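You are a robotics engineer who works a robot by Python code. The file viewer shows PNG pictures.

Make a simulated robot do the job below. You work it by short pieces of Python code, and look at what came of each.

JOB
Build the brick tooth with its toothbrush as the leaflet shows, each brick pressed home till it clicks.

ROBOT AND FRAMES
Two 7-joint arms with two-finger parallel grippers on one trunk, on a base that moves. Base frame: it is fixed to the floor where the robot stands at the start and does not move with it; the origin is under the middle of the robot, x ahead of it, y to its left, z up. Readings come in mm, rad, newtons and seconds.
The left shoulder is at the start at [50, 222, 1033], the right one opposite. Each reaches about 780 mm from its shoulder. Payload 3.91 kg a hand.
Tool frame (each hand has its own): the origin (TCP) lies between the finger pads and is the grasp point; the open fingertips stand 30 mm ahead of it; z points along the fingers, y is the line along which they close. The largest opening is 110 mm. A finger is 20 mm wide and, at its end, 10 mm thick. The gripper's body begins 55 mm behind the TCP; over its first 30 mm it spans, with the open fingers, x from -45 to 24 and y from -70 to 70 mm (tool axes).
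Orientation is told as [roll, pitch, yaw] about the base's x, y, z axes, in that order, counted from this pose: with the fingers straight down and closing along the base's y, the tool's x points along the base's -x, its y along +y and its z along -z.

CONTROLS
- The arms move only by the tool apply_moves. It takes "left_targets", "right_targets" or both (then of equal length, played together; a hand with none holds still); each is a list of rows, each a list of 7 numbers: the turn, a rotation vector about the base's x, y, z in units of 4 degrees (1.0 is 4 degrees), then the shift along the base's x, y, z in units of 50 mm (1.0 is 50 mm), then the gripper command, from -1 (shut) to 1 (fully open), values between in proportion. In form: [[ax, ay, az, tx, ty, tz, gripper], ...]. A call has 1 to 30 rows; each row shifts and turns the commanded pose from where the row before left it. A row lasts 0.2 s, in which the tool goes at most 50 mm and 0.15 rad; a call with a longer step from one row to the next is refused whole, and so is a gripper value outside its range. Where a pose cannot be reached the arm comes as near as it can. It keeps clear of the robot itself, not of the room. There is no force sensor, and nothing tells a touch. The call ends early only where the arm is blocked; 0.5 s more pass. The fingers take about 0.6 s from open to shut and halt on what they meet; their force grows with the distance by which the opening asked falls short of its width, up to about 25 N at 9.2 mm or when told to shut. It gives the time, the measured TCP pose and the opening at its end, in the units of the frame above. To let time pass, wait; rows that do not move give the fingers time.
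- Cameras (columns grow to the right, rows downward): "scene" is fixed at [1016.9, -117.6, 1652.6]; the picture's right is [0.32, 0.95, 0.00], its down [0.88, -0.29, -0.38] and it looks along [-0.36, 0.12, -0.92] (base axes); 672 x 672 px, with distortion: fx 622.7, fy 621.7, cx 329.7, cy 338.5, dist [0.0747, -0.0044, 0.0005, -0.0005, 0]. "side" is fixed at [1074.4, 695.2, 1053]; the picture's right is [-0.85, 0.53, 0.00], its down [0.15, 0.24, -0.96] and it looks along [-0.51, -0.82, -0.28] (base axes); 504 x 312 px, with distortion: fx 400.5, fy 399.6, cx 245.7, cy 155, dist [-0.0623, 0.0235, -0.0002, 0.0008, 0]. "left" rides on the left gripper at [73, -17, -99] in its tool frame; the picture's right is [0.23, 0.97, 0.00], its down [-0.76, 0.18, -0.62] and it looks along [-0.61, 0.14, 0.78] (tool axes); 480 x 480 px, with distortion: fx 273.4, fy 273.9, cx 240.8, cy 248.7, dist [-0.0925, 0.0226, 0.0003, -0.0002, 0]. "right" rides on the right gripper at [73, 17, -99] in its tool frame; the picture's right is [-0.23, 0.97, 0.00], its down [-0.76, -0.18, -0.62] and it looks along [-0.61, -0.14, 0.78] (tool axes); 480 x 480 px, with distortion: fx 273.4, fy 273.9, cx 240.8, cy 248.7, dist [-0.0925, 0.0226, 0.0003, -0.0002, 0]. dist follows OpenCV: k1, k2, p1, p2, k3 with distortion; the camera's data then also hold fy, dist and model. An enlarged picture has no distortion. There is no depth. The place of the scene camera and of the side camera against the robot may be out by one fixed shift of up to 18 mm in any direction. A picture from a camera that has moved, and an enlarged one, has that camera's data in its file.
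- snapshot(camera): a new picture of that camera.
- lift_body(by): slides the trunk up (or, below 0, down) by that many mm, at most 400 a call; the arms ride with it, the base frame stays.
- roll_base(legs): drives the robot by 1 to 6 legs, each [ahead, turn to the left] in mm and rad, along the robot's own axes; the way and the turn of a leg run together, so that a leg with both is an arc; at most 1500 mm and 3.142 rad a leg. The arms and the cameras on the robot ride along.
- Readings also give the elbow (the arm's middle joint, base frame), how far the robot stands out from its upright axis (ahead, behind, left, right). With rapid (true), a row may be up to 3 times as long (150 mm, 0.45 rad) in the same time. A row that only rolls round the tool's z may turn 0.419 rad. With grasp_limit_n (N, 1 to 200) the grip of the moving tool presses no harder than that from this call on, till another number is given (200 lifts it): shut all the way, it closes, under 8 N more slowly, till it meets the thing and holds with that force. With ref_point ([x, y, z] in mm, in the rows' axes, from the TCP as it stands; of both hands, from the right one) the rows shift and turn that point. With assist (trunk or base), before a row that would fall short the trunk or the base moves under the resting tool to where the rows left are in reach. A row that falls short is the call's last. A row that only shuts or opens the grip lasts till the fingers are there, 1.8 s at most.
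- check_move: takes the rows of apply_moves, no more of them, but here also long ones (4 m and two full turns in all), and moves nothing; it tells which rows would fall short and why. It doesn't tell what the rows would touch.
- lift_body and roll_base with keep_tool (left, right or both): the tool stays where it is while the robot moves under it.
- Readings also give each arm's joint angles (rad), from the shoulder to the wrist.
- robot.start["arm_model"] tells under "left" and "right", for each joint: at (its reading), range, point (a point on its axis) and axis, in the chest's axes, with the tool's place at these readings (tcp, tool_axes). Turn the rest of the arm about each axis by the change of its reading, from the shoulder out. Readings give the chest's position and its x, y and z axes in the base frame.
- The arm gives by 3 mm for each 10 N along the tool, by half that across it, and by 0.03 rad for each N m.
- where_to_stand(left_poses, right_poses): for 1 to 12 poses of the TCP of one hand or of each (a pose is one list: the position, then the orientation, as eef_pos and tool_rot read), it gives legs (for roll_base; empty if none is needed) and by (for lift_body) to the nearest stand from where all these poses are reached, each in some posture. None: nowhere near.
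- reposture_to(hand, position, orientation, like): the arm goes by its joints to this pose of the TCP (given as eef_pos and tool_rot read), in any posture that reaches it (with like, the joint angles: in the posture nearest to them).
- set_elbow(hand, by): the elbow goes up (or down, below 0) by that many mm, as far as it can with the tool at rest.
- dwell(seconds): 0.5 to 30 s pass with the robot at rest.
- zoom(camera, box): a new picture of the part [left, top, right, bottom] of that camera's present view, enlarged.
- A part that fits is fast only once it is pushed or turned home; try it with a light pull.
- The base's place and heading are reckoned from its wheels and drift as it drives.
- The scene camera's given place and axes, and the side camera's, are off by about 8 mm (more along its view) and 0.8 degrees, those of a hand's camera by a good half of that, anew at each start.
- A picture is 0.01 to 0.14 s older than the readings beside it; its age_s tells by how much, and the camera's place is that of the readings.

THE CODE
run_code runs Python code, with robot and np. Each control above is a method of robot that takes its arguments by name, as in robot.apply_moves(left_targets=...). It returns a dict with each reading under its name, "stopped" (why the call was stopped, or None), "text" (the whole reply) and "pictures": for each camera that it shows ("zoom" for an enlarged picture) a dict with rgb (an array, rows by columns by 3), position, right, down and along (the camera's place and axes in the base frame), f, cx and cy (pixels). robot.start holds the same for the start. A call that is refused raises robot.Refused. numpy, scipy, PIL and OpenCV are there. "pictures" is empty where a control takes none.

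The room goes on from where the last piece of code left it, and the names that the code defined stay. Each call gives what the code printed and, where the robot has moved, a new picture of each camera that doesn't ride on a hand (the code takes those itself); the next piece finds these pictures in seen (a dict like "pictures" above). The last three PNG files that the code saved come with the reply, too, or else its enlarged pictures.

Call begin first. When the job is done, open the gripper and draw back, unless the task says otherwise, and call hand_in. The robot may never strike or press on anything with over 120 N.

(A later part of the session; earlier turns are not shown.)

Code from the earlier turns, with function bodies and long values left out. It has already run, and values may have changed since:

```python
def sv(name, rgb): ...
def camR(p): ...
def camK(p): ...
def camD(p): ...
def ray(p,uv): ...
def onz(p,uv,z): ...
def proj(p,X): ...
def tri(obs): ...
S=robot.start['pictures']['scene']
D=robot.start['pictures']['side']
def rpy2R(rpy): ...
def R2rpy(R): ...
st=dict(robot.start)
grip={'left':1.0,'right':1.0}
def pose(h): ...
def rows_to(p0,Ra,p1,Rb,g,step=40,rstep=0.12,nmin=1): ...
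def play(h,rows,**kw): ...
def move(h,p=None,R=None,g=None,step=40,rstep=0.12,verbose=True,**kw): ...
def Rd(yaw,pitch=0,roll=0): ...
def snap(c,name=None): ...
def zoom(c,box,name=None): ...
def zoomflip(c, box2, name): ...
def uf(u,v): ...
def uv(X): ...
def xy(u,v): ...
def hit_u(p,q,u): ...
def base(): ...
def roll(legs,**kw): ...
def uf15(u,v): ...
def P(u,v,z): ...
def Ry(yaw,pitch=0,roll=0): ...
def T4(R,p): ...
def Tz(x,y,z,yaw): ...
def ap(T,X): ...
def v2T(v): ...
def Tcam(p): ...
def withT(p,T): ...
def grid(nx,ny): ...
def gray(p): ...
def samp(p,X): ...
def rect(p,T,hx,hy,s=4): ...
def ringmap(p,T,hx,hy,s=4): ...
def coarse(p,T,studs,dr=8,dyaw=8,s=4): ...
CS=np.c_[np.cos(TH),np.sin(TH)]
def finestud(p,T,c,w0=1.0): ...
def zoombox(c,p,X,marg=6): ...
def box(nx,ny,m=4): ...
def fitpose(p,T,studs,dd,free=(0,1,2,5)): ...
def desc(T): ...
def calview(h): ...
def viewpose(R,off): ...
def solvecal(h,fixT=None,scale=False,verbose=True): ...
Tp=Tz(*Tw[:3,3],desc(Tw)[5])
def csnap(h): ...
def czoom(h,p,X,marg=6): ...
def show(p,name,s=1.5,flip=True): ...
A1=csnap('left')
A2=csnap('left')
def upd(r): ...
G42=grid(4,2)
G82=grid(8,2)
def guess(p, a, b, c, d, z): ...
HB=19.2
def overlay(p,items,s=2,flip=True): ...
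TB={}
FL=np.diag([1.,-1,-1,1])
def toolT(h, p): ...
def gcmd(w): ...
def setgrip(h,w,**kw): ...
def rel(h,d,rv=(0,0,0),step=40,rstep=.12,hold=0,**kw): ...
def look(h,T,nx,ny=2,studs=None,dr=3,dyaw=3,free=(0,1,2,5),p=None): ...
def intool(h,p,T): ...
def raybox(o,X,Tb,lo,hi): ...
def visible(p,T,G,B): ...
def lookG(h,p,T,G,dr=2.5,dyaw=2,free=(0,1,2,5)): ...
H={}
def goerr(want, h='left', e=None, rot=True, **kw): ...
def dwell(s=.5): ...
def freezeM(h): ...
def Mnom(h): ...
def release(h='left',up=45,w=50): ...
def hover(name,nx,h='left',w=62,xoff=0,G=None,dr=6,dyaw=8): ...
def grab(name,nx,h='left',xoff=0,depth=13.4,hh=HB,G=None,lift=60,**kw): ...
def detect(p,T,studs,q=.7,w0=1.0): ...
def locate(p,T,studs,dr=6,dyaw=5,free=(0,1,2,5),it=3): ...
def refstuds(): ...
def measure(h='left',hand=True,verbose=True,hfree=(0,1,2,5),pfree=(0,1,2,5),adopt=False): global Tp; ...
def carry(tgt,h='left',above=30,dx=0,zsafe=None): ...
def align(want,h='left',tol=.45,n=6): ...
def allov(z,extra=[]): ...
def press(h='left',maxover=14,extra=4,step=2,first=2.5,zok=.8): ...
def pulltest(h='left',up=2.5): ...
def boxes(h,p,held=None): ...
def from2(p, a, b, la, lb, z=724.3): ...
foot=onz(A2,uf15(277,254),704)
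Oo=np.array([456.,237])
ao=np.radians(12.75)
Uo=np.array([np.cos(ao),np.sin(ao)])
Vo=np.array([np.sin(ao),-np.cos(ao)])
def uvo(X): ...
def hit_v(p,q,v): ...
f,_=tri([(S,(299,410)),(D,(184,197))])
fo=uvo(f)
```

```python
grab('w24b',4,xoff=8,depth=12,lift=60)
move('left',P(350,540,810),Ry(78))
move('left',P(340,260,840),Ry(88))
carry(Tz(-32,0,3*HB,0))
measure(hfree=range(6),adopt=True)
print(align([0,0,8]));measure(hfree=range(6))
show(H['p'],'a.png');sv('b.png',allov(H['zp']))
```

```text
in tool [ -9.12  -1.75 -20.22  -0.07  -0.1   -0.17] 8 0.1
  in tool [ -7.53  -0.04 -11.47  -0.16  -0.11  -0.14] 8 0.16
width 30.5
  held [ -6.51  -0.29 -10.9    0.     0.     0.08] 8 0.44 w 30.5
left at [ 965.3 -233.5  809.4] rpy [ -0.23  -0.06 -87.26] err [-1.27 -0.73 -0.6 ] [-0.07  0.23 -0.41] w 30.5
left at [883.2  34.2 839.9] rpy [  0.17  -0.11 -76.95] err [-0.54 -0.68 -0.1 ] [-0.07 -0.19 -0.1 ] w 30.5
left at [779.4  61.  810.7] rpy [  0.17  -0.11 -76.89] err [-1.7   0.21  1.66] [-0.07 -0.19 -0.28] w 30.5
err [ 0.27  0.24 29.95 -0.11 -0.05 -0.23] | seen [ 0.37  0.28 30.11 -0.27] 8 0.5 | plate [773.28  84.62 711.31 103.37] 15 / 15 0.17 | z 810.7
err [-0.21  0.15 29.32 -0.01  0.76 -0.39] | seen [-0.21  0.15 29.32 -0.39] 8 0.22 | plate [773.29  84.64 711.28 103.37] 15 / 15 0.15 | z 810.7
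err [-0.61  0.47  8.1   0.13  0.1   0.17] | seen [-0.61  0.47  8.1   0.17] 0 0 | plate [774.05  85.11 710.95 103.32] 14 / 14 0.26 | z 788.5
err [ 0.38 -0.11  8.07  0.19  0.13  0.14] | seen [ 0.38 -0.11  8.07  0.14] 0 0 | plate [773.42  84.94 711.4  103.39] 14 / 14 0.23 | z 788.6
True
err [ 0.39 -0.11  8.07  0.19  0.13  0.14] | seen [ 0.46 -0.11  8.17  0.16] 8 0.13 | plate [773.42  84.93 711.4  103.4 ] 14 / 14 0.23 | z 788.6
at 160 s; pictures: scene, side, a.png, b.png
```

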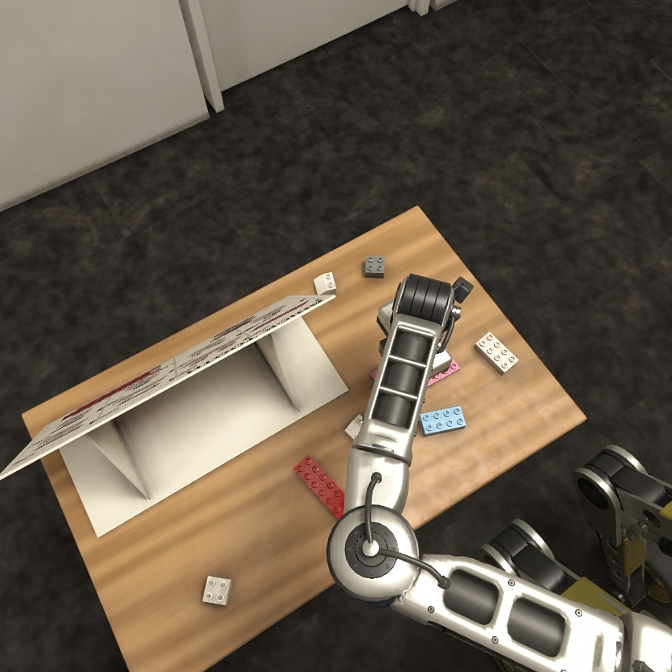

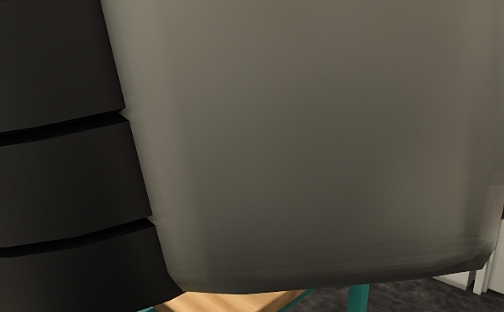

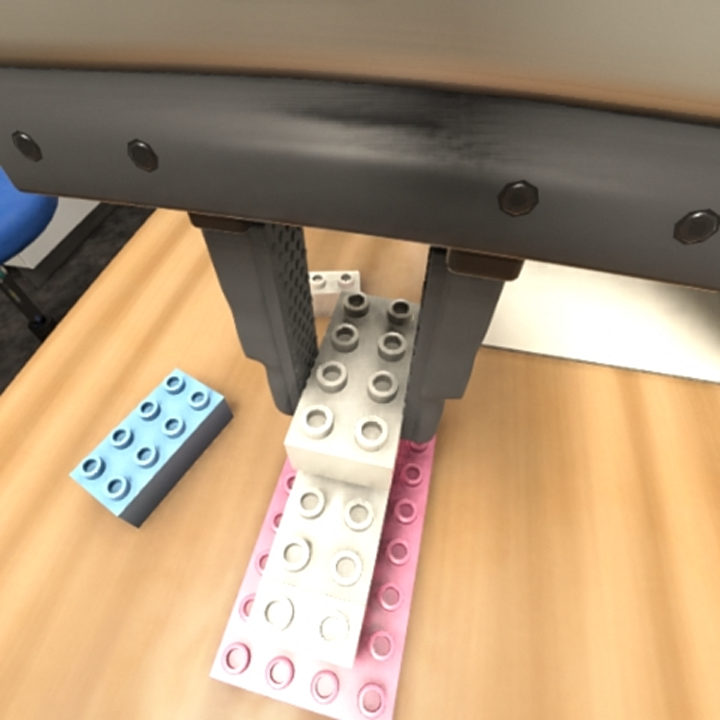

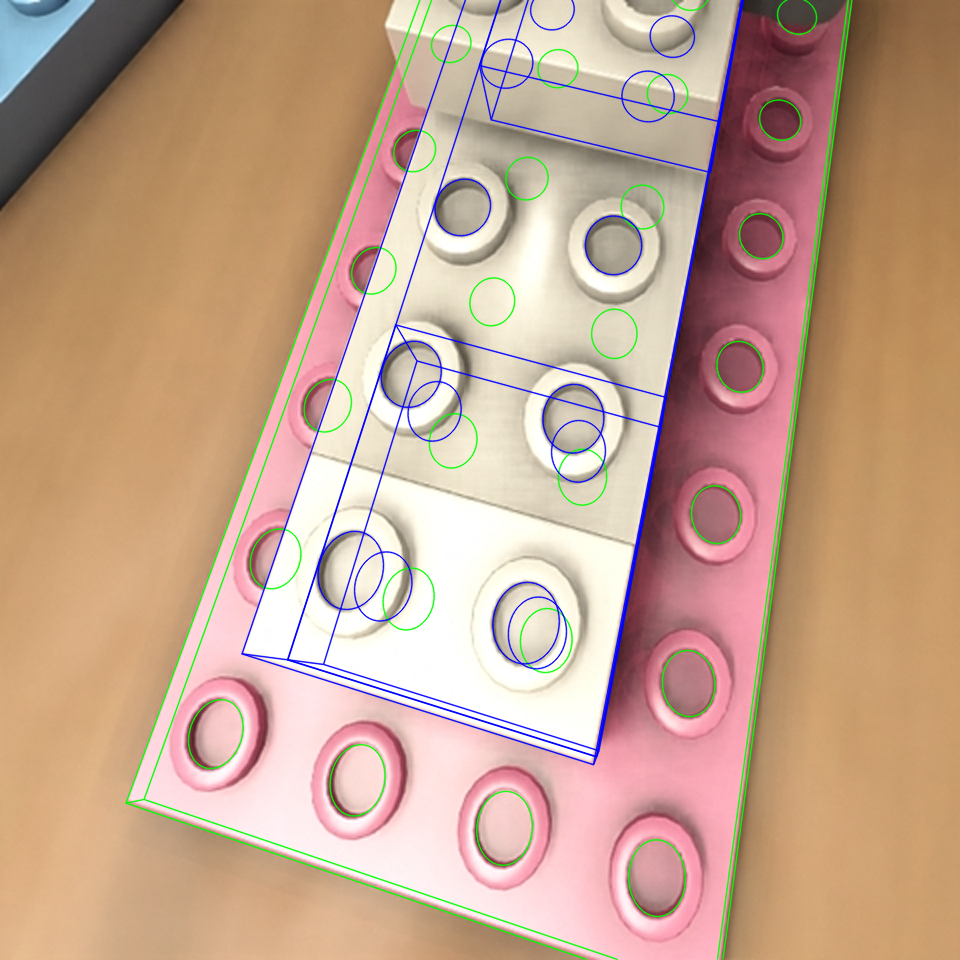

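```python
if press(first=3,maxover=15): pulltest()
measure(hfree=range(6));print(desc(H['e2']))
sv('b.png',overlay(H['zb'],[(Tp@H['tgt'],4,2,HB,(255,0,0))]))
```

```text
err [ 0.29 -0.22  4.55  0.25 -0.07  0.16] | seen [ 0.35 -0.22  4.61  0.18] 8 0.14 | plate [774.22  87.18 710.03 103.43] 15 / 15 0.17 | z 784.6
err [-0.33 -0.12  3.53  0.32  0.1  -0.09] | seen [-0.28 -0.12  3.58 -0.06] 8 0.15 | plate [774.05  86.39 710.76 103.61] 13 / 14 0.11 | z 783.3
err [-0.34 -0.12  3.28  0.35  0.08 -0.08] | seen [-0.3  -0.12  3.33 -0.06] 8 0.12 | plate [774.09  86.42 710.77 103.6 ] 14 / 14 0.12 | z 783.1
err [-0.3  -0.06  3.13  0.31  0.12 -0.09] | seen [-0.27 -0.07  3.17 -0.08] 8 0.17 | plate [773.63  86.53 710.79 103.61] 14 / 14 0.13 | z 782.9
err [-0.29 -0.12  3.03  0.38  0.13 -0.08] | seen [-0.27 -0.14  3.06 -0.07] 8 0.14 | plate [773.55  86.56 710.79 103.6 ] 14 / 14 0.11 | z 782.8
err [-0.28 -0.07  2.85  0.38  0.15 -0.09] | seen [-0.24 -0.08  2.9  -0.08] 8 0.18 | plate [774.64  86.36 711.39 103.66] 14 / 14 0.16 | z 782.7
err [-0.29 -0.08  0.43  0.35  0.09 -0.08] | seen [-0.25 -0.09  0.5  -0.07] 8 0.16 | plate [772.51  85.75 711.33 103.57] 14 / 14 0.14 | z 780.7
err [-0.24 -0.06  0.11  0.32  0.29 -0.07] | seen [-0.21 -0.07  0.15 -0.06] 8 0.16 | plate [772.43  86.06 712.15 103.6 ] 14 / 14 0.15 | z 780.3
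home True over 11.031254093085977
err [-0.38 -0.11 -0.28  0.26  0.09 -0.03] | seen [-0.32 -0.1  -0.2  -0.01] 8 0.16 | plate [774.41  88.51 711.47 103.58] 13 / 14 0.32 | z 780.2
plate not found well 0 99
err [-1.32  1.72  3.3   0.18  0.06  0.06] | seen [-1.28  1.73  3.37  0.07] 8 0.16 | plate [774.41  88.51 711.47 103.58] 0 / 14 99 | z 782.3
pull: plate rose 0.0 gap 3.368799769710904
err [-0.22 -0.04  0.1   0.21  0.28 -0.08] | seen [-0.17 -0.04  0.18 -0.06] 8 0.18 | plate [773.63  86.86 710.48 103.7 ] 14 / 14 0.15 | z 779.3
err [-0.23 -0.03  0.1   0.21  0.28 -0.08] | seen [-0.15 -0.03  0.22 -0.04] 8 0.18 | plate [773.63  86.87 710.47 103.7 ] 14 / 14 0.14 | z 779.3
[-0.15 -0.03  0.22  0.15  0.24 -0.04]
at 166 s; pictures: scene, side, b.png
```

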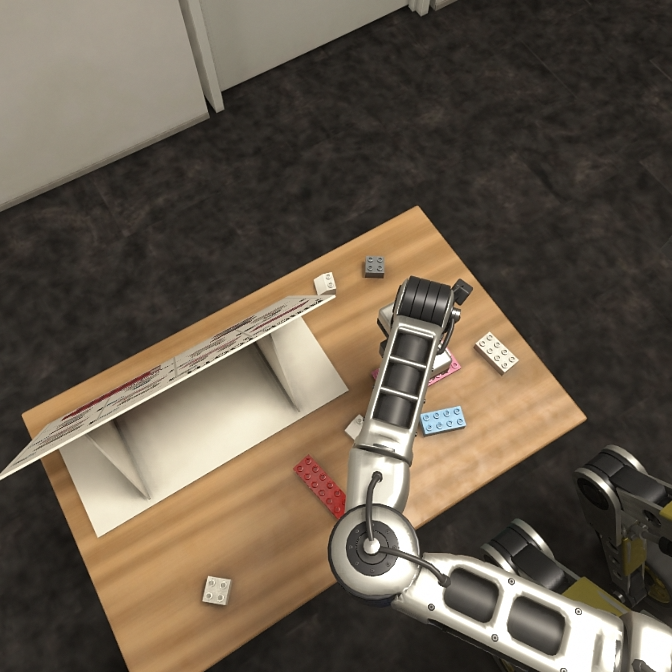

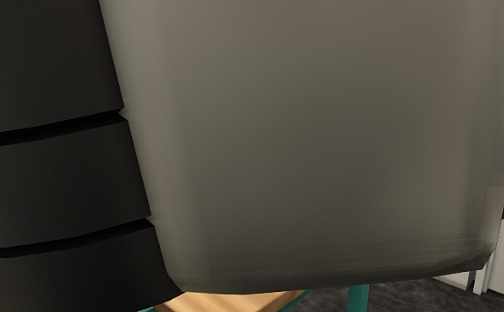

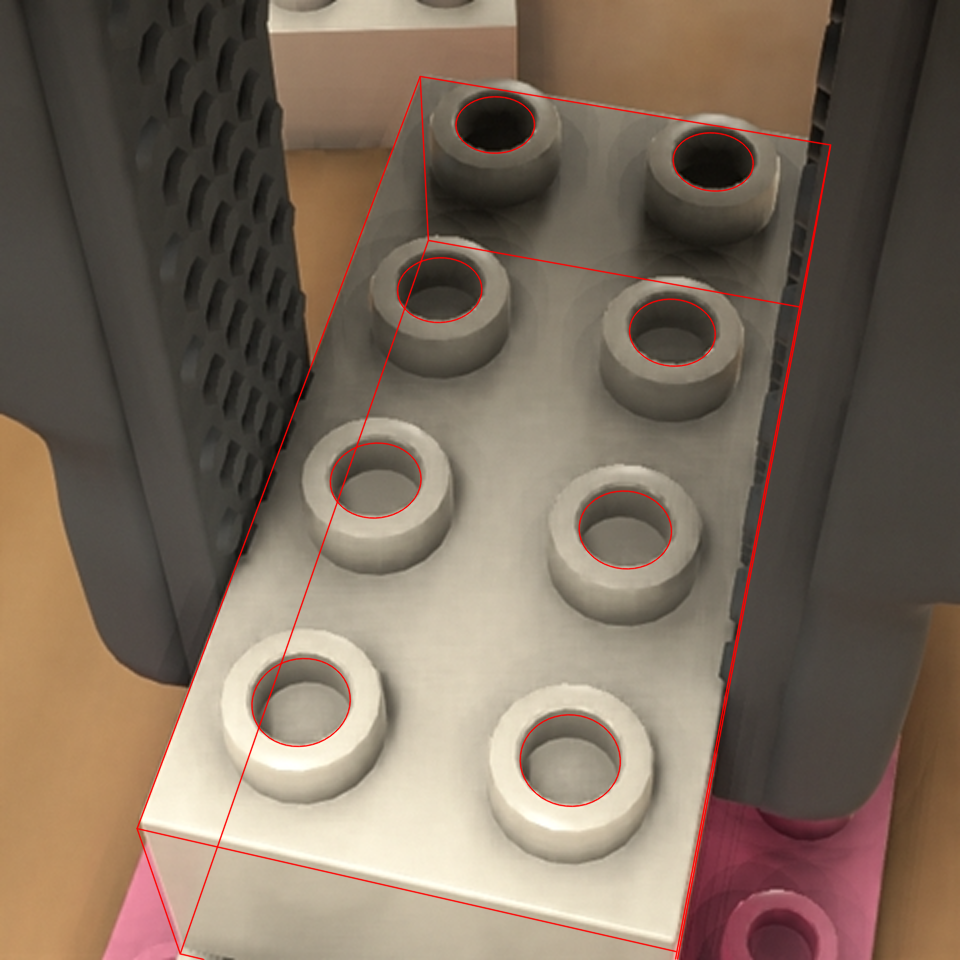

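```python
def measure(h='left',hand=True,verbose=True,hfree=(0,1,2,5),pfree=(0,1,2,5),adopt=False):
    global Tp
    p=csnap(h);Tt=toolT(h,p);Tb=Tt@H['Th'];zb=None
    if hand:
        G=visible(p,Tb,H['G'],boxes(h,p)[:5])
        Tb2,zb,db,rb=lookG(h,p,Tb,G,dr=0,free=hfree)
        if rb>1 or len(db)<len(G)*.7: Tb2,db,rb=locate(zb,Tb,G,3,2,hfree)
        if adopt and rb<1: H['Th']=np.linalg.inv(Tt)@Tb2;Tb=Tb2
    else: Tb2,db,rb=Tb,[],0
    G=visible(p,Tp,refstuds(),boxes(h,p,(Tb,H['nx'],H['h'])))
    best=lookG(h,p,Tp,G,dr=3.5,free=pfree);zp=best[1]
    for dz in(2,-2,4):
        if len(best[2])>=.8*len(G) and best[3]<.6: break
        T2,dp,rp=locate(zp,Tp@Tz(0,0,dz,0),G,4,2,pfree)
        if rp<.8 and (len(dp)>len(best[2]) or best[3]>=.8): best=(T2,zp,dp,rp)
    T2,zp,dp,rp=best
    ok=rp<.8 and len(dp)>=max(3,.5*len(G))
    if ok: Tp=T2
    else: print('plate not found well',len(dp),rp)
    tgt=Tp@H['tgt'];e=np.linalg.inv(tgt)@Tb;e2=np.linalg.inv(tgt)@Tb2
    if verbose: print('err',desc(e),'| seen',desc(e2)[[0,1,2,5]],len(db),round(rb,2),'| plate',desc(Tp)[[0,1,2,5]],len(dp),'/',len(G),round(rp,2),'| z',st[h+'_eef_pos'][2])
    H.update(p=p,zp=zp,zb=zb,Tb=Tb,Tb2=Tb2,e=e,e2=e2,Tt=Tt,ok=ok,Gp=G,dp=dp)
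    return e,e2
H['over']=1.2
if pulltest():
    release(up=50)
    TB['w24a']=TB['w24a'];print(desc(TB['w24a']))
    grip['left']=gcmd(60)
    move('left',np.r_[TB['w24a'][:2,3],840],(TB['w24a']@FL)[:3,:3])
    p=csnap('left');show(p,'a.png');A4=p
    print(proj(p,ap(TB['w24a'],G42)))
```

```text
err [-0.23 -0.04  0.1   0.21  0.29 -0.08] | seen [-0.17 -0.03  0.19 -0.06] 8 0.15 | plate [773.52  86.95 710.48 103.7 ] 14 / 14 0.13 | z 779.3
err [-0.4  -0.12 -0.26  0.2   0.04 -0.03] | seen [-0.34 -0.11 -0.17  0.  ] 8 0.15 | plate [773.72  86.46 714.21 103.62] 14 / 14 0.31 | z 781.9
pull: plate rose 3.731196088057459 gap -0.16934383618399806
err [-0.26 -0.07  0.06  0.25  0.2  -0.09] | seen [-0.18 -0.06  0.18 -0.05] 8 0.16 | plate [773.74  86.3  711.39 103.67] 14 / 14 0.09 | z 779.9
width 50.3
[789.46 201.09 724.3    0.     0.    24.43]
left at [788.9 201.9 839.6] rpy [  -0.11    0.23 -155.9 ] err [-0.56  0.81 -0.4 ] [ 0.2  -0.16 -0.34] w 59.5
[[243.99 181.83]
 [224.76 177.69]
 [248.74 163.41]
 [228.74 158.92]
 [253.89 143.49]
 [233.08 138.61]
 [259.47 121.93]
 [237.8  116.6 ]]
at 172 s; pictures: scene, side, a.png
```

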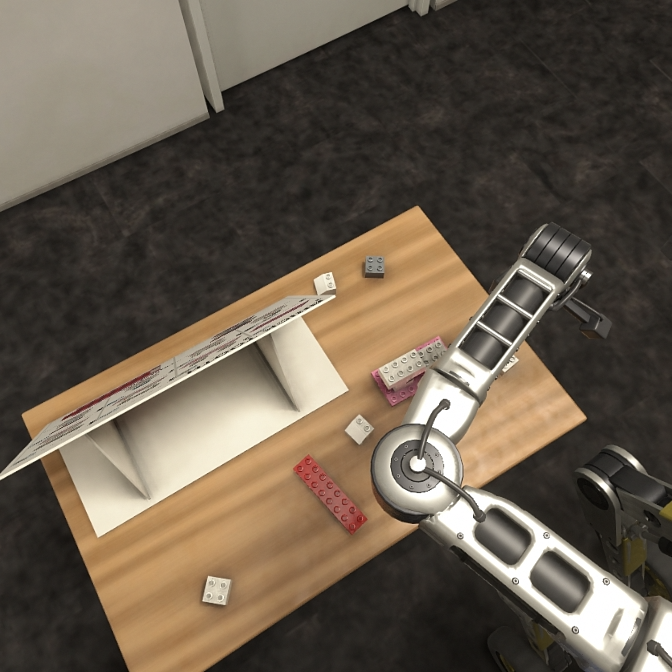

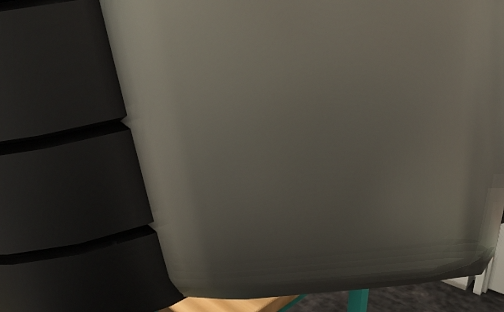

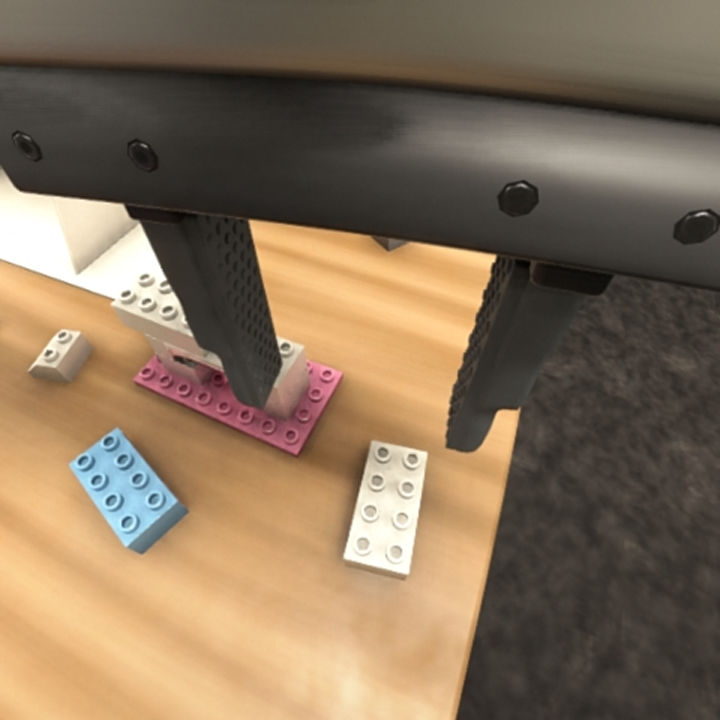

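```python
TB['w24a']=from2(A4,(382,454),(395,552),(-24,-8),(24,8));print(desc(TB['w24a']),uv(TB['w24a'][:3,3]))
hover('w24a',4,xoff=-8,w=54)
grab('w24a',4,xoff=-8,depth=12,lift=105)
carry(Tz(32,0,3*HB,0),above=32,dx=3)
measure(hfree=range(6),adopt=True)
show(H['p'],'a.png');sv('b.png',allov(H['zp']))
```

```text
len 49.722466901534254 50.59644256269407
[783.22 215.69 724.3    0.     0.    24.26] [290.22  59.21]
left at [779.9 211.2 784.9] rpy [   0.     -0.17 -155.56] err [ 3.98 -1.2   0.6 ] [-0.07  0.16  0.18] w 53.5
w24a [783.93 214.95 724.83   0.     0.    24.08] 8 / 8 0.1 in tool [  6.1    2.12 -59.89  -0.1   -0.29  -0.42]
  in tool [  8.55  -0.   -20.38   0.14   0.11  -0.05] 6 0.27
  in tool [  7.95   0.54 -11.32   0.19   0.11  -0.1 ] 6 0.29
width 30.4
  held [  8.05  -0.38 -11.01  -0.     0.    -0.03] 8 0.37 w 30.4
left at [766.5 114.2 808.7] rpy [ -0.34  -0.17 -76.55] err [-0.5  1.8 -3.3] [-0.25  0.29 -0.25] w 30.4
err [ 4.13  1.2  30.21  0.36  0.17 -0.1 ] | seen [ 4.11  1.22 30.15 -0.14] 8 0.35 | plate [773.73  86.23 711.88 103.64] 7 / 7 0.08 | z 808.7
err [ 3.93  1.16 29.77  0.6   0.81 -0.23] | seen [ 3.93  1.16 29.77 -0.23] 8 0.18 | plate [773.77  86.16 711.81 103.64] 7 / 7 0.08 | z 808.7
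at 181 s; pictures: scene, side, a.png, b.png
```

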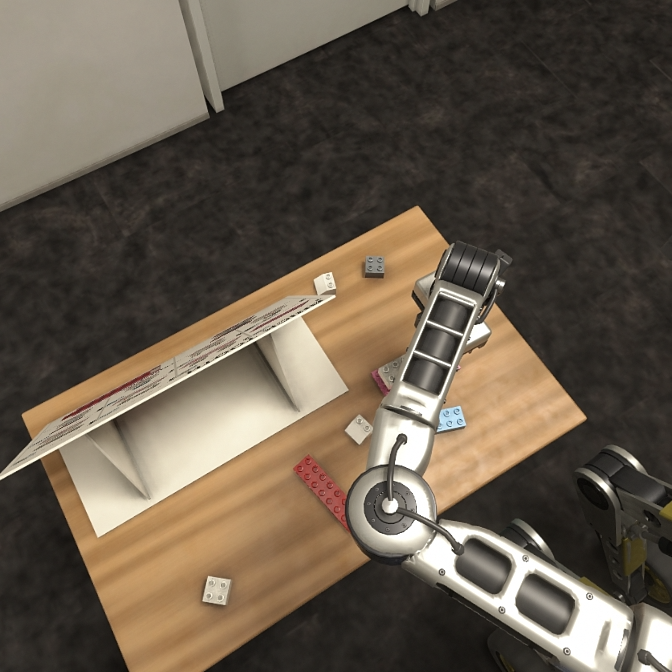

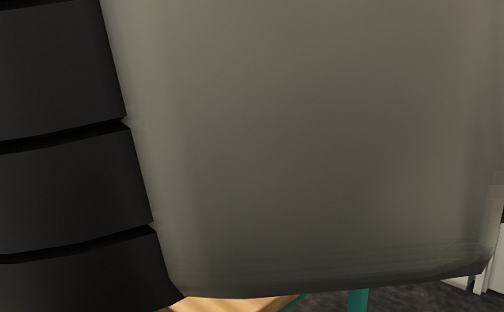

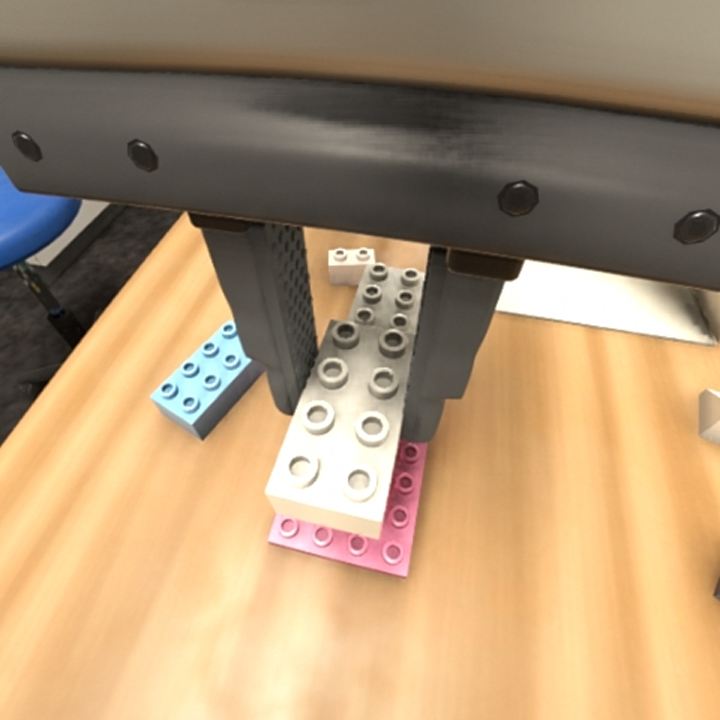

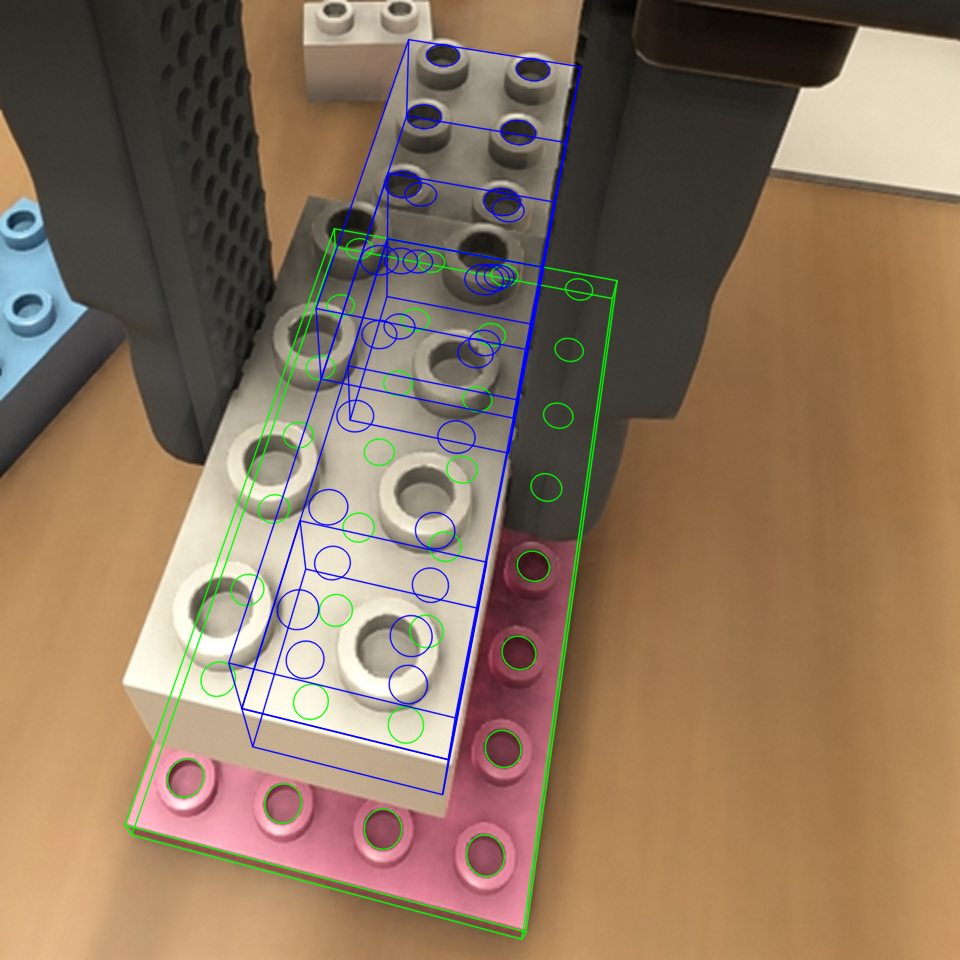

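```python
p=H['p'];B=boxes('left',p,(H['Tb'],4,HB))
for g in G42+[-32,0,3*HB]:
    X=ap(Tp,g+np.c_[CS[::6]*4.2,np.zeros(8)]);print(g,[i for i,b in enumerate(B) if raybox(p['position'],X,*b).any()])
print(H['Gp'])
print(align([2,0,24],tol=.7))
print(align([1.5,0,8],tol=.7))
show(H['p'],'a.png')
```

```text
[-56.   -8.   57.6] []
[-56.    8.   57.6] []
[-40.   -8.   57.6] []
[-40.    8.   57.6] []
[-24.   -8.   57.6] [9]
[-24.    8.   57.6] [9]
[-8.  -8.  57.6] [9]
[-8.   8.  57.6] [9]
[[ 24.   24.    0. ]
 [ 40.   24.    0. ]
 [ 56.   24.    0. ]
 [-56.   -8.   57.6]
 [-56.    8.   57.6]
 [-40.   -8.   57.6]
 [-40.    8.   57.6]]
err [ 0.96 -0.35 23.73  0.   -0.05  0.33] | seen [ 0.96 -0.35 23.73  0.33] 0 0 | plate [774.39  86.41 711.36 103.51] 6 / 6 0.07 | z 804.1
err [ 2.1   0.03 23.89 -0.23 -0.63 -0.2 ] | seen [ 2.1   0.03 23.89 -0.2 ] 0 0 | plate [773.81  86.27 710.12 103.47] 9 / 9 0.15 | z 803.8
err [ 2.05 -0.31 24.41 -0.06  0.19 -0.19] | seen [ 2.05 -0.31 24.41 -0.19] 0 0 | plate [773.75  87.08 711.27 103.55] 8 / 8 0.13 | z 804.5
True
err [ 1.22  0.19  7.2  -0.11  0.21 -0.19] | seen [ 1.22  0.19  7.2  -0.19] 0 0 | plate [773.67  87.04 709.91 103.62] 9 / 9 0.18 | z 787.9
True
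at 184 s; pictures: scene, side, a.png
```

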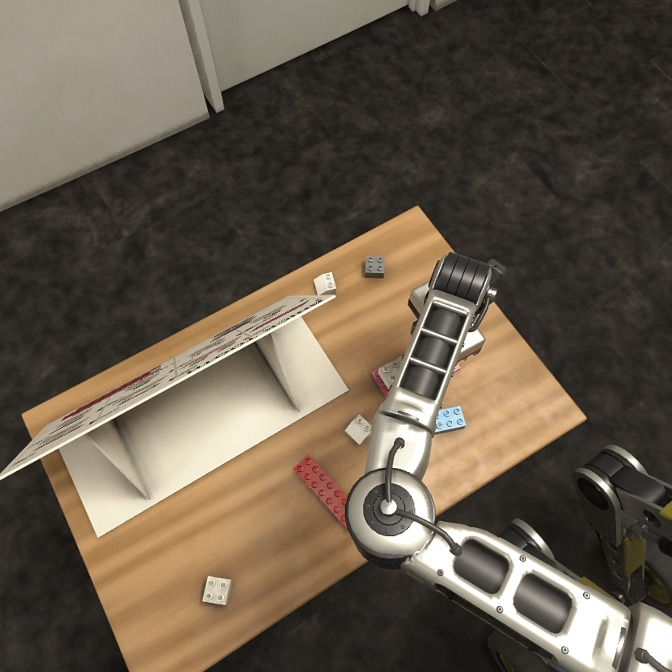

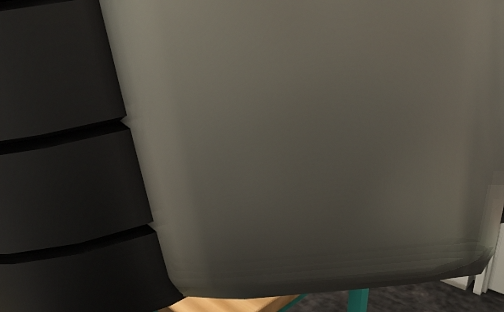

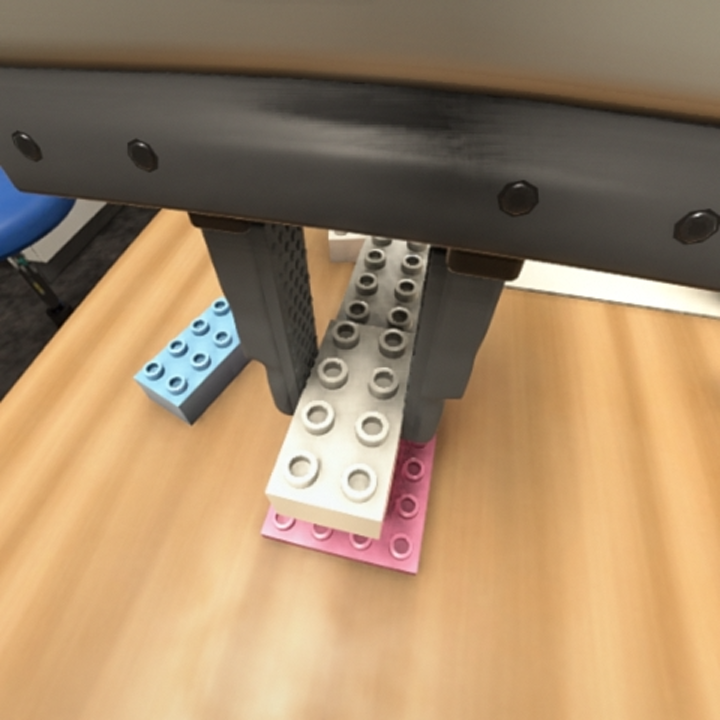

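```python
if align([0.25,0,7],tol=.4):
    if press(first=2,maxover=15): print(pulltest())
measure(hfree=range(6));print(desc(H['e2']))
sv('b.png',overlay(H['zb'],[(Tp@H['tgt'],4,2,HB,(255,0,0))]))
```

```text
err [ 1.29  0.23  7.77 -0.09  0.21 -0.19] | seen [ 1.29  0.23  7.77 -0.19] 0 0 | plate [773.59  86.98 709.83 103.64] 7 / 7 0.14 | z 788.4
err [-0.08 -0.08  7.75 -0.12  0.25 -0.16] | seen [-0.08 -0.08  7.75 -0.16] 0 0 | plate [774.88  87.   711.31 103.5 ] 6 / 6 0.11 | z 788.3
err [-0.13 -0.19  5.65 -0.12  0.27 -0.16] | seen [-0.12 -0.18  5.66 -0.15] 8 0.16 | plate [773.66  85.92 712.23 103.57] 7 / 7 0.08 | z 786.1
err [-0.34 -0.    3.38 -0.07  0.26 -0.07] | seen [-0.33  0.01  3.39 -0.05] 8 0.16 | plate [772.6   86.17 711.68 103.52] 7 / 7 0.12 | z 784.2
err [-0.33 -0.04  3.11  0.    0.28 -0.06] | seen [-0.32 -0.03  3.12 -0.04] 8 0.15 | plate [772.67  86.2  711.55 103.52] 9 / 9 0.15 | z 783.9
err [-0.21  0.04  2.85 -0.06  0.39  0.03] | seen [-0.2   0.04  2.86  0.04] 8 0.15 | plate [774.22  87.08 711.05 103.39] 6 / 6 0.06 | z 783.9
err [-0.15  0.08  2.82 -0.06  0.4   0.04] | seen [-0.14  0.09  2.83  0.05] 8 0.15 | plate [774.17  87.02 710.89 103.38] 9 / 9 0.14 | z 783.8
err [-0.13  0.09  2.56 -0.02  0.41  0.03] | seen [-0.12  0.09  2.58  0.05] 8 0.16 | plate [774.22  86.97 710.84 103.39] 8 / 8 0.11 | z 783.4
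err [-0.21  0.04  0.26  0.01  0.3   0.02] | seen [-0.2   0.04  0.28  0.03] 8 0.16 | plate [774.15  86.57 712.13 103.33] 7 / 7 0.11 | z 780.7
err [-0.3  -0.02 -0.37  0.09  0.31 -0.03] | seen [-0.27 -0.02 -0.33 -0.01] 8 0.15 | plate [774.13  86.6  712.23 103.37] 7 / 7 0.11 | z 780.2
home True over 9.877913804852483
err [-0.28  0.06 -0.3  -0.04  0.28  0.04] | seen [-0.25  0.08 -0.26  0.07] 8 0.16 | plate [773.52  84.19 711.87 103.3 ] 7 / 7 0.1 | z 780.0
err [-0.28  0.13 -0.3  -0.1   0.23  0.11] | seen [-0.25  0.15 -0.25  0.14] 8 0.15 | plate [774.08  85.74 713.34 103.26] 7 / 7 0.18 | z 782.9
pull: plate rose 1.464235704430962 gap -0.25461805077327426
err [-0.26 -0.02 -0.33  0.07  0.33 -0.07] | seen [-0.24  0.   -0.29 -0.03] 8 0.16 | plate [773.75  86.96 711.42 103.44] 7 / 7 0.11 | z 780.5
True
err [-0.29 -0.04 -0.36  0.07  0.33 -0.03] | seen [-0.27 -0.02 -0.32  0.01] 8 0.16 | plate [773.69  86.97 711.45 103.39] 7 / 7 0.12 | z 780.5
[-0.27 -0.02 -0.32  0.05  0.33  0.01]
at 193 s; pictures: scene, side, b.png
```

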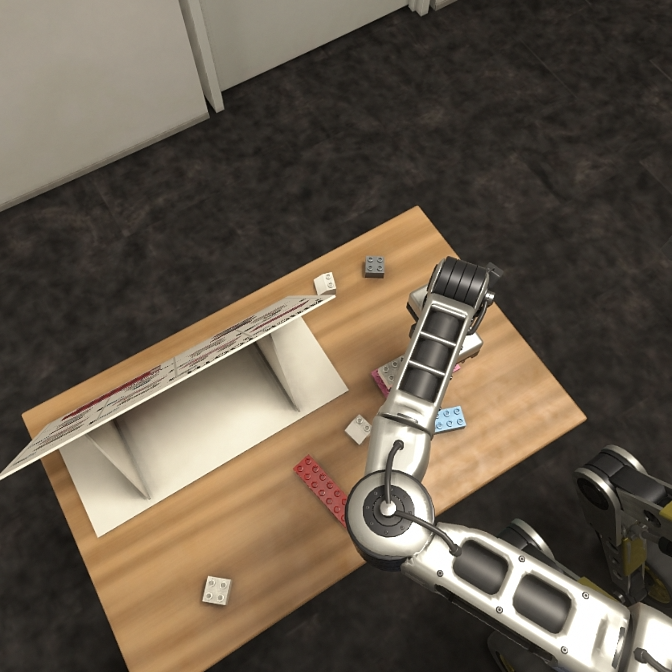

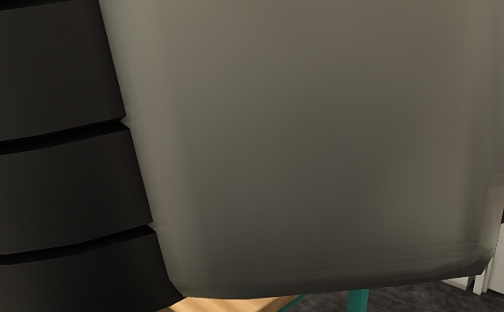

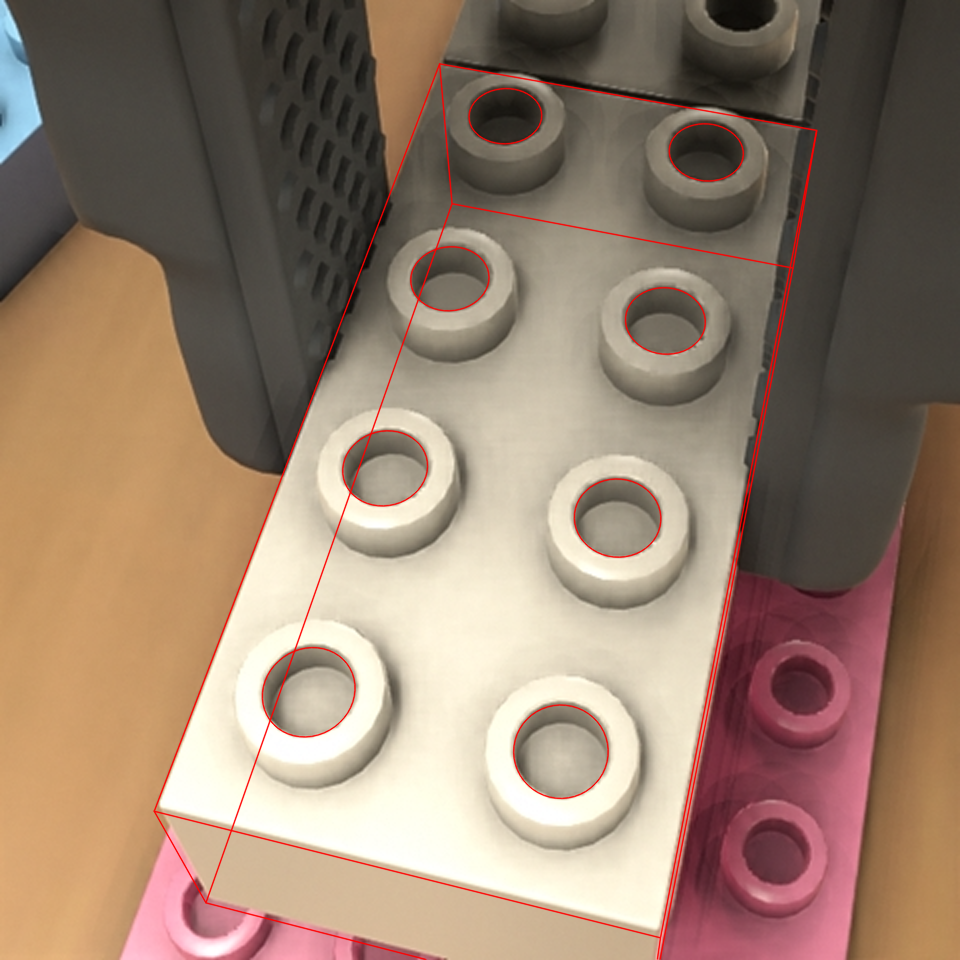

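```python
release(up=55)
grip['left']=gcmd(58)
move('left',P(350,260,840),Ry(80))
print(desc(TB['w22c']))
move('left',P(372,560,800),Ry(50))
hover('w22c',2,w=58)
grab('w22c',2,depth=12,lift=70)
move('left',P(350,280,860),Ry(80))
carry(Tz(16,0,4*HB,0))
print(align([0,0,8]));measure()
show(H['p'],'a.png')
```

```text
width 50.5
left at [893.8  38.5 838.6] rpy [ -0.17   0.   -84.97] err [ 0.4  1.  -1.4] [-0.02  0.17 -0.12] w 57.5
[1002.09 -279.96  724.68    0.      0.     64.9 ]
left at [ 992.9 -247.6  799.7] rpy [   0.06    0.17 -114.71] err [-0.14 -1.27 -0.3 ] [ 0.13 -0.12  0.14] w 57.5
left at [1002.1 -279.7  785.8] rpy [   0.06   -0.17 -115.16] err [0.01 0.26 1.12] [-0.18  0.02 -0.07] w 57.5
w22c [1003.4  -280.44  724.21    0.      0.     65.06] 4 / 4 0.04 in tool [  0.06  -0.95 -62.91   0.09  -0.23   0.22]
  in tool [ -1.17   0.21 -17.97   0.13  -0.18   0.16] 4 0.09
  in tool [  0.81  -0.29 -12.71   0.06   0.36   0.19] 4 0.09
  in tool [ -0.34  -0.47 -12.37   0.08  -0.19  -0.32] 4 0.11
width 30.4
  held [ -0.35  -0.35 -12.23   0.     0.    -0.49] 4 0.15 w 30.4
left at [898.4  20.8 862.5] rpy [ -0.46   0.11 -85.14] err [-0.22  2.61  2.5 ] [ 0.07  0.47 -0.29] w 30.4
left at [769.2 103.6 830.4] rpy [ -0.11   0.29 -76.09] err [-0.36  0.8  -0.08] [0.25 0.18 0.03] w 30.4
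err [ 1.04 -0.2  29.81  0.1  -0.32 -0.12] | seen [ 1.03 -0.2  29.85 -0.08] 4 0.45 | plate [773.75  85.73 710.42 103.55] 11 / 11 0.12 | z 830.4
err [ 0.59  0.5   8.78 -0.37 -0.15 -0.15] | seen [ 0.59  0.5   8.78 -0.15] 0 0 | plate [774.19  87.17 710.02 103.5 ] 13 / 13 0.18 | z 809.1
err [ 0.92  0.22  7.86  0.33 -0.04  0.37] | seen [0.92 0.22 7.86 0.37] 0 0 | plate [774.16  86.73 710.45 103.59] 12 / 12 0.16 | z 808.3
err [-0.63 -0.91  8.64 -0.11  0.34 -0.18] | seen [-0.63 -0.91  8.64 -0.18] 0 0 | plate [772.86  86.52 711.   103.59] 12 / 12 0.13 | z 808.8
err [-0.35  0.09  7.91  0.03 -0.5  -0.14] | seen [-0.35  0.09  7.91 -0.14] 0 0 | plate [774.22  86.73 710.62 103.6 ] 10 / 10 0.23 | z 808.5
err [ 0.67 -0.4   7.78 -0.13  0.25 -0.12] | seen [ 0.67 -0.4   7.78 -0.12] 0 0 | plate [773.82  85.99 710.65 103.6 ] 12 / 12 0.13 | z 807.8
err [-0.1   0.09  7.81 -0.02  0.21 -0.16] | seen [-0.1   0.09  7.81 -0.16] 0 0 | plate [774.76  86.45 709.74 103.59] 10 / 10 0.15 | z 808.6
False
err [-0.09  0.11  7.82 -0.02  0.21 -0.18] | seen [-0.08  0.11  7.89 -0.15] 4 0.44 | plate [774.78  86.45 709.73 103.61] 12 / 12 0.13 | z 808.6
at 212 s; pictures: scene, side, a.png
```

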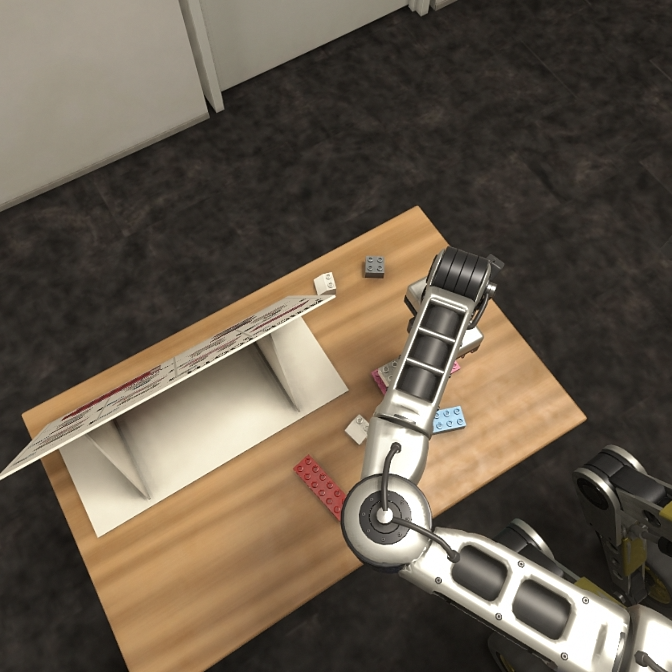

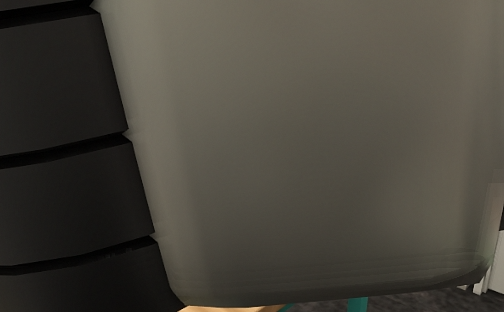

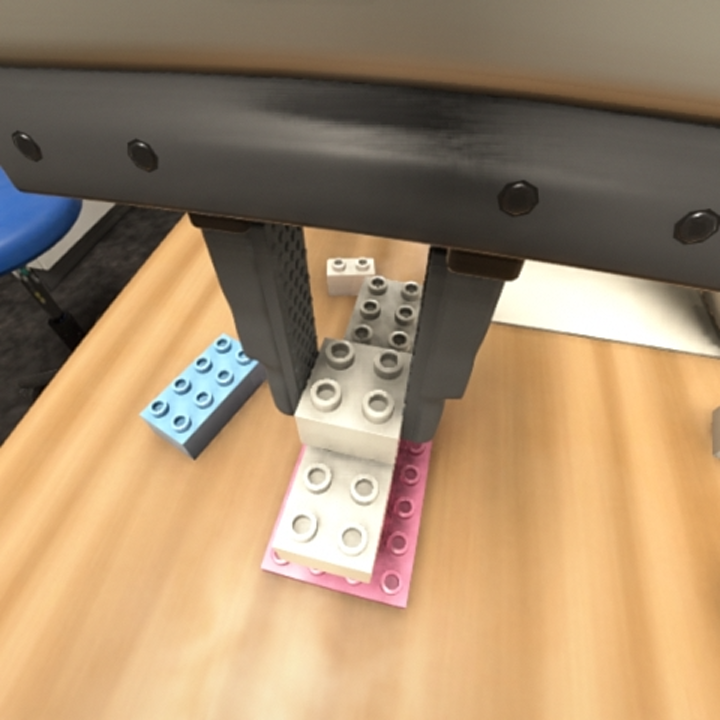

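```python
if press(first=3,maxover=14) and pulltest():
    release(up=50)
    grip['left']=gcmd(56)
    move('left',P(340,330,860),Ry(40))
    print(desc(TB['red']))
    hover('red',8,w=56)
    sv('a.png',overlay(H['zb'],[(TB['red'],8,2,6.4,(0,255,0))]))
```

```text
err [-0.18  0.27  5.48 -0.19  0.39 -0.17] | seen [-0.15  0.28  5.59 -0.14] 4 0.48 | plate [774.88  85.26 710.24 103.51] 12 / 12 0.23 | z 806.2
err [-0.2   0.12  3.46 -0.12  0.25 -0.2 ] | seen [-0.19  0.13  3.52 -0.17] 4 0.45 | plate [773.17  86.88 711.27 103.55] 14 / 14 0.13 | z 803.9
err [-0.2   0.11  3.25 -0.07  0.26 -0.19] | seen [-0.17  0.11  3.35 -0.15] 4 0.44 | plate [773.17  86.94 711.27 103.55] 14 / 14 0.15 | z 803.6
err [-0.17  0.1   2.96 -0.02  0.26 -0.19] | seen [-0.14  0.11  3.07 -0.14] 4 0.45 | plate [773.18  86.88 711.25 103.56] 14 / 14 0.15 | z 802.4
err [-0.2   0.08  2.58  0.07  0.22 -0.18] | seen [-0.16  0.09  2.71 -0.1 ] 4 0.43 | plate [772.68  85.86 710.64 103.57] 14 / 14 0.13 | z 802.0
err [-0.18  0.12  0.02 -0.05  0.24 -0.2 ] | seen [-0.15  0.12  0.13 -0.13] 4 0.45 | plate [773.61  87.4  710.87 103.61] 12 / 12 0.13 | z 800.9
err [-0.17  0.09 -0.04  0.07  0.24 -0.21] | seen [-0.13  0.09  0.07 -0.14] 4 0.44 | plate [773.04  85.86 711.   103.54] 14 / 14 0.19 | z 800.8
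home True over 9.13568544012594
err [-0.14  0.17 -0.04 -0.16  0.29 -0.2 ] | seen [-0.14  0.17  0.   -0.14] 4 0.45 | plate [773.04  85.72 711.14 103.63] 14 / 14 0.44 | z 800.7
err [-0.14  0.16 -0.05 -0.14  0.26 -0.2 ] | seen [-0.13  0.17  0.03 -0.14] 4 0.47 | plate [773.85  86.21 714.4  103.55] 13 / 13 0.41 | z 802.5
pull: plate rose 3.2657258423040503 gap 0.03164606419852589
err [-0.15  0.13  0.02 -0.04  0.21 -0.18] | seen [-0.13  0.13  0.11 -0.11] 4 0.42 | plate [773.03  86.15 711.42 103.49] 14 / 14 0.27 | z 800.6
width 49.6
left at [901.9 -31.6 859.7] rpy [  -0.29    0.06 -124.96] err [-0.14  1.08 -0.3 ] [ 0.21  0.2  -0.11] w 55.7
[919.84 -96.73 711.2    0.     0.    26.75]
left at [921.  -96.6 771.8] rpy [   0.29   -0.29 -153.04] err [1.16 0.13 0.6 ] [-0.38  0.13  0.22] w 55.7
red [920.35 -97.67 711.49   0.     0.    26.79] 16 / 16 0.11 in tool [  0.15  -0.12 -60.7    0.36  -0.22  -0.07]
at 223 s; pictures: scene, side, a.png
```

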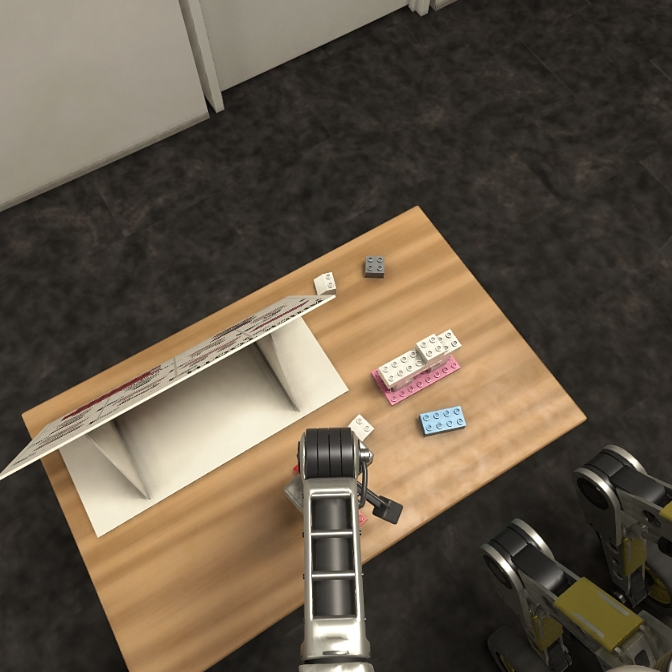

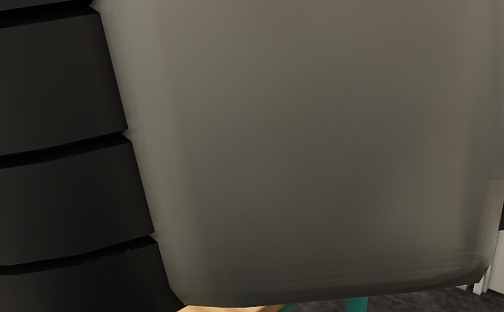

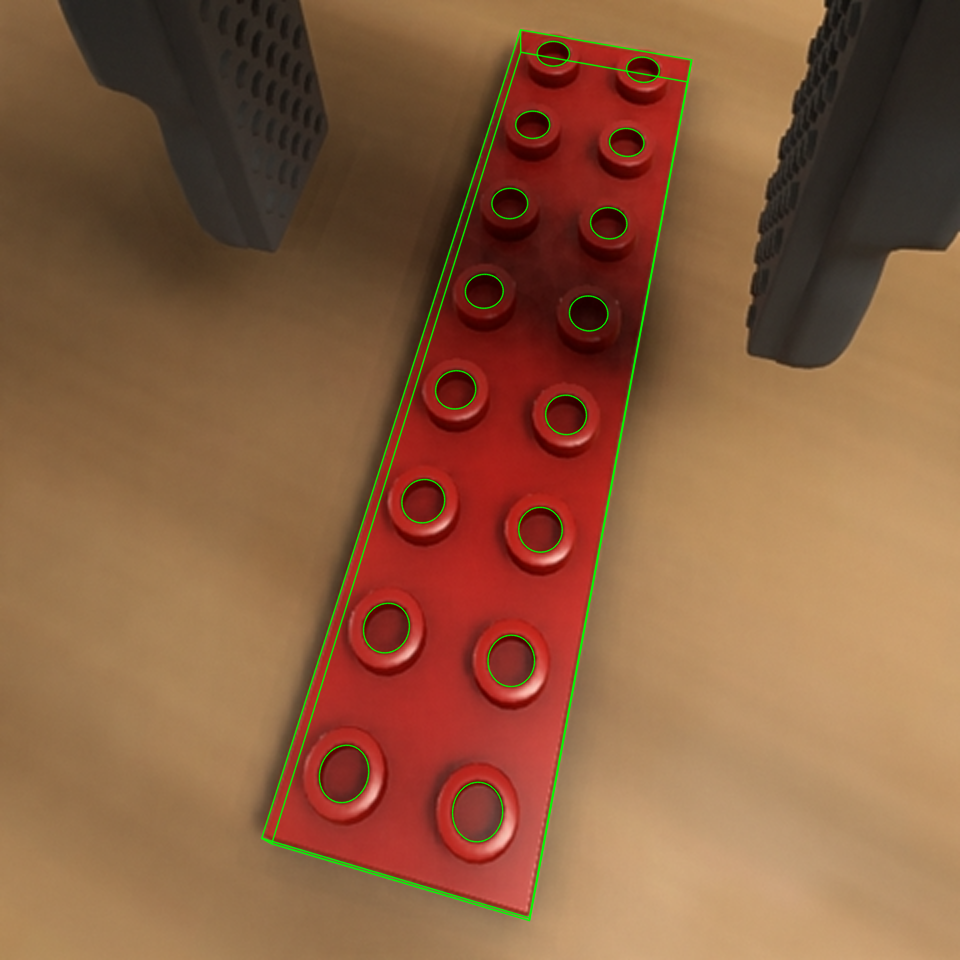

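```python
grab('red',8,depth=21,hh=6.4,lift=55)
Rn=Ry(90)
move('left',P(385,280,790),Ry(60));move('left',P(385,100,790),Rn)
zt=711.3+(-desc(FL@H['Th'])[2]);print(zt)
move('left',P(385,100,zt+6),Rn,step=15)
rel('left',[0,0,zt-1-st['left_eef_pos'][2]],hold=2)
p=csnap('left');T,z,dd,rms=lookG('left',p,toolT('left',p)@H['Th'],visible(p,toolT('left',p)@H['Th'],G82,boxes('left',p)[:5]));print(desc(T),len(dd),rms)
show(p,'a.png')
```

```text
in tool [  0.57  -0.55 -27.8    0.09  -0.     0.14] 16 0.16
  in tool [  0.45   0.7  -20.11   0.04   0.1    0.05] 16 0.16
  in tool [  0.05  -0.16 -21.7    0.11  -0.     0.11] 16 0.15
width 30.8
  held [  0.18  -0.31 -21.73   0.     0.    -0.35] 16 0.15 w 30.8
left at [934.6  26.9 791.8] rpy [  -0.4     0.11 -105.2 ] err [ 2.19 -0.44  1.8 ] [ 0.21  0.36 -0.34] w 30.8
left at [884.5 201.8 788.7] rpy [  0.34  -0.29 -75.  ] err [-0.86  0.72 -1.3 ] [-0.19 -0.41 -0.15] w 30.8
733.0251388469692
left at [885.1 201.4 738.7] rpy [ -0.23   0.   -74.54] err [-0.26  0.32 -0.33] [-0.06  0.22  0.31] w 30.8
[884.1  201.13 710.97  -0.     0.1  105.11] 16 0.13401297792132083
at 233 s; pictures: scene, side, a.png
```

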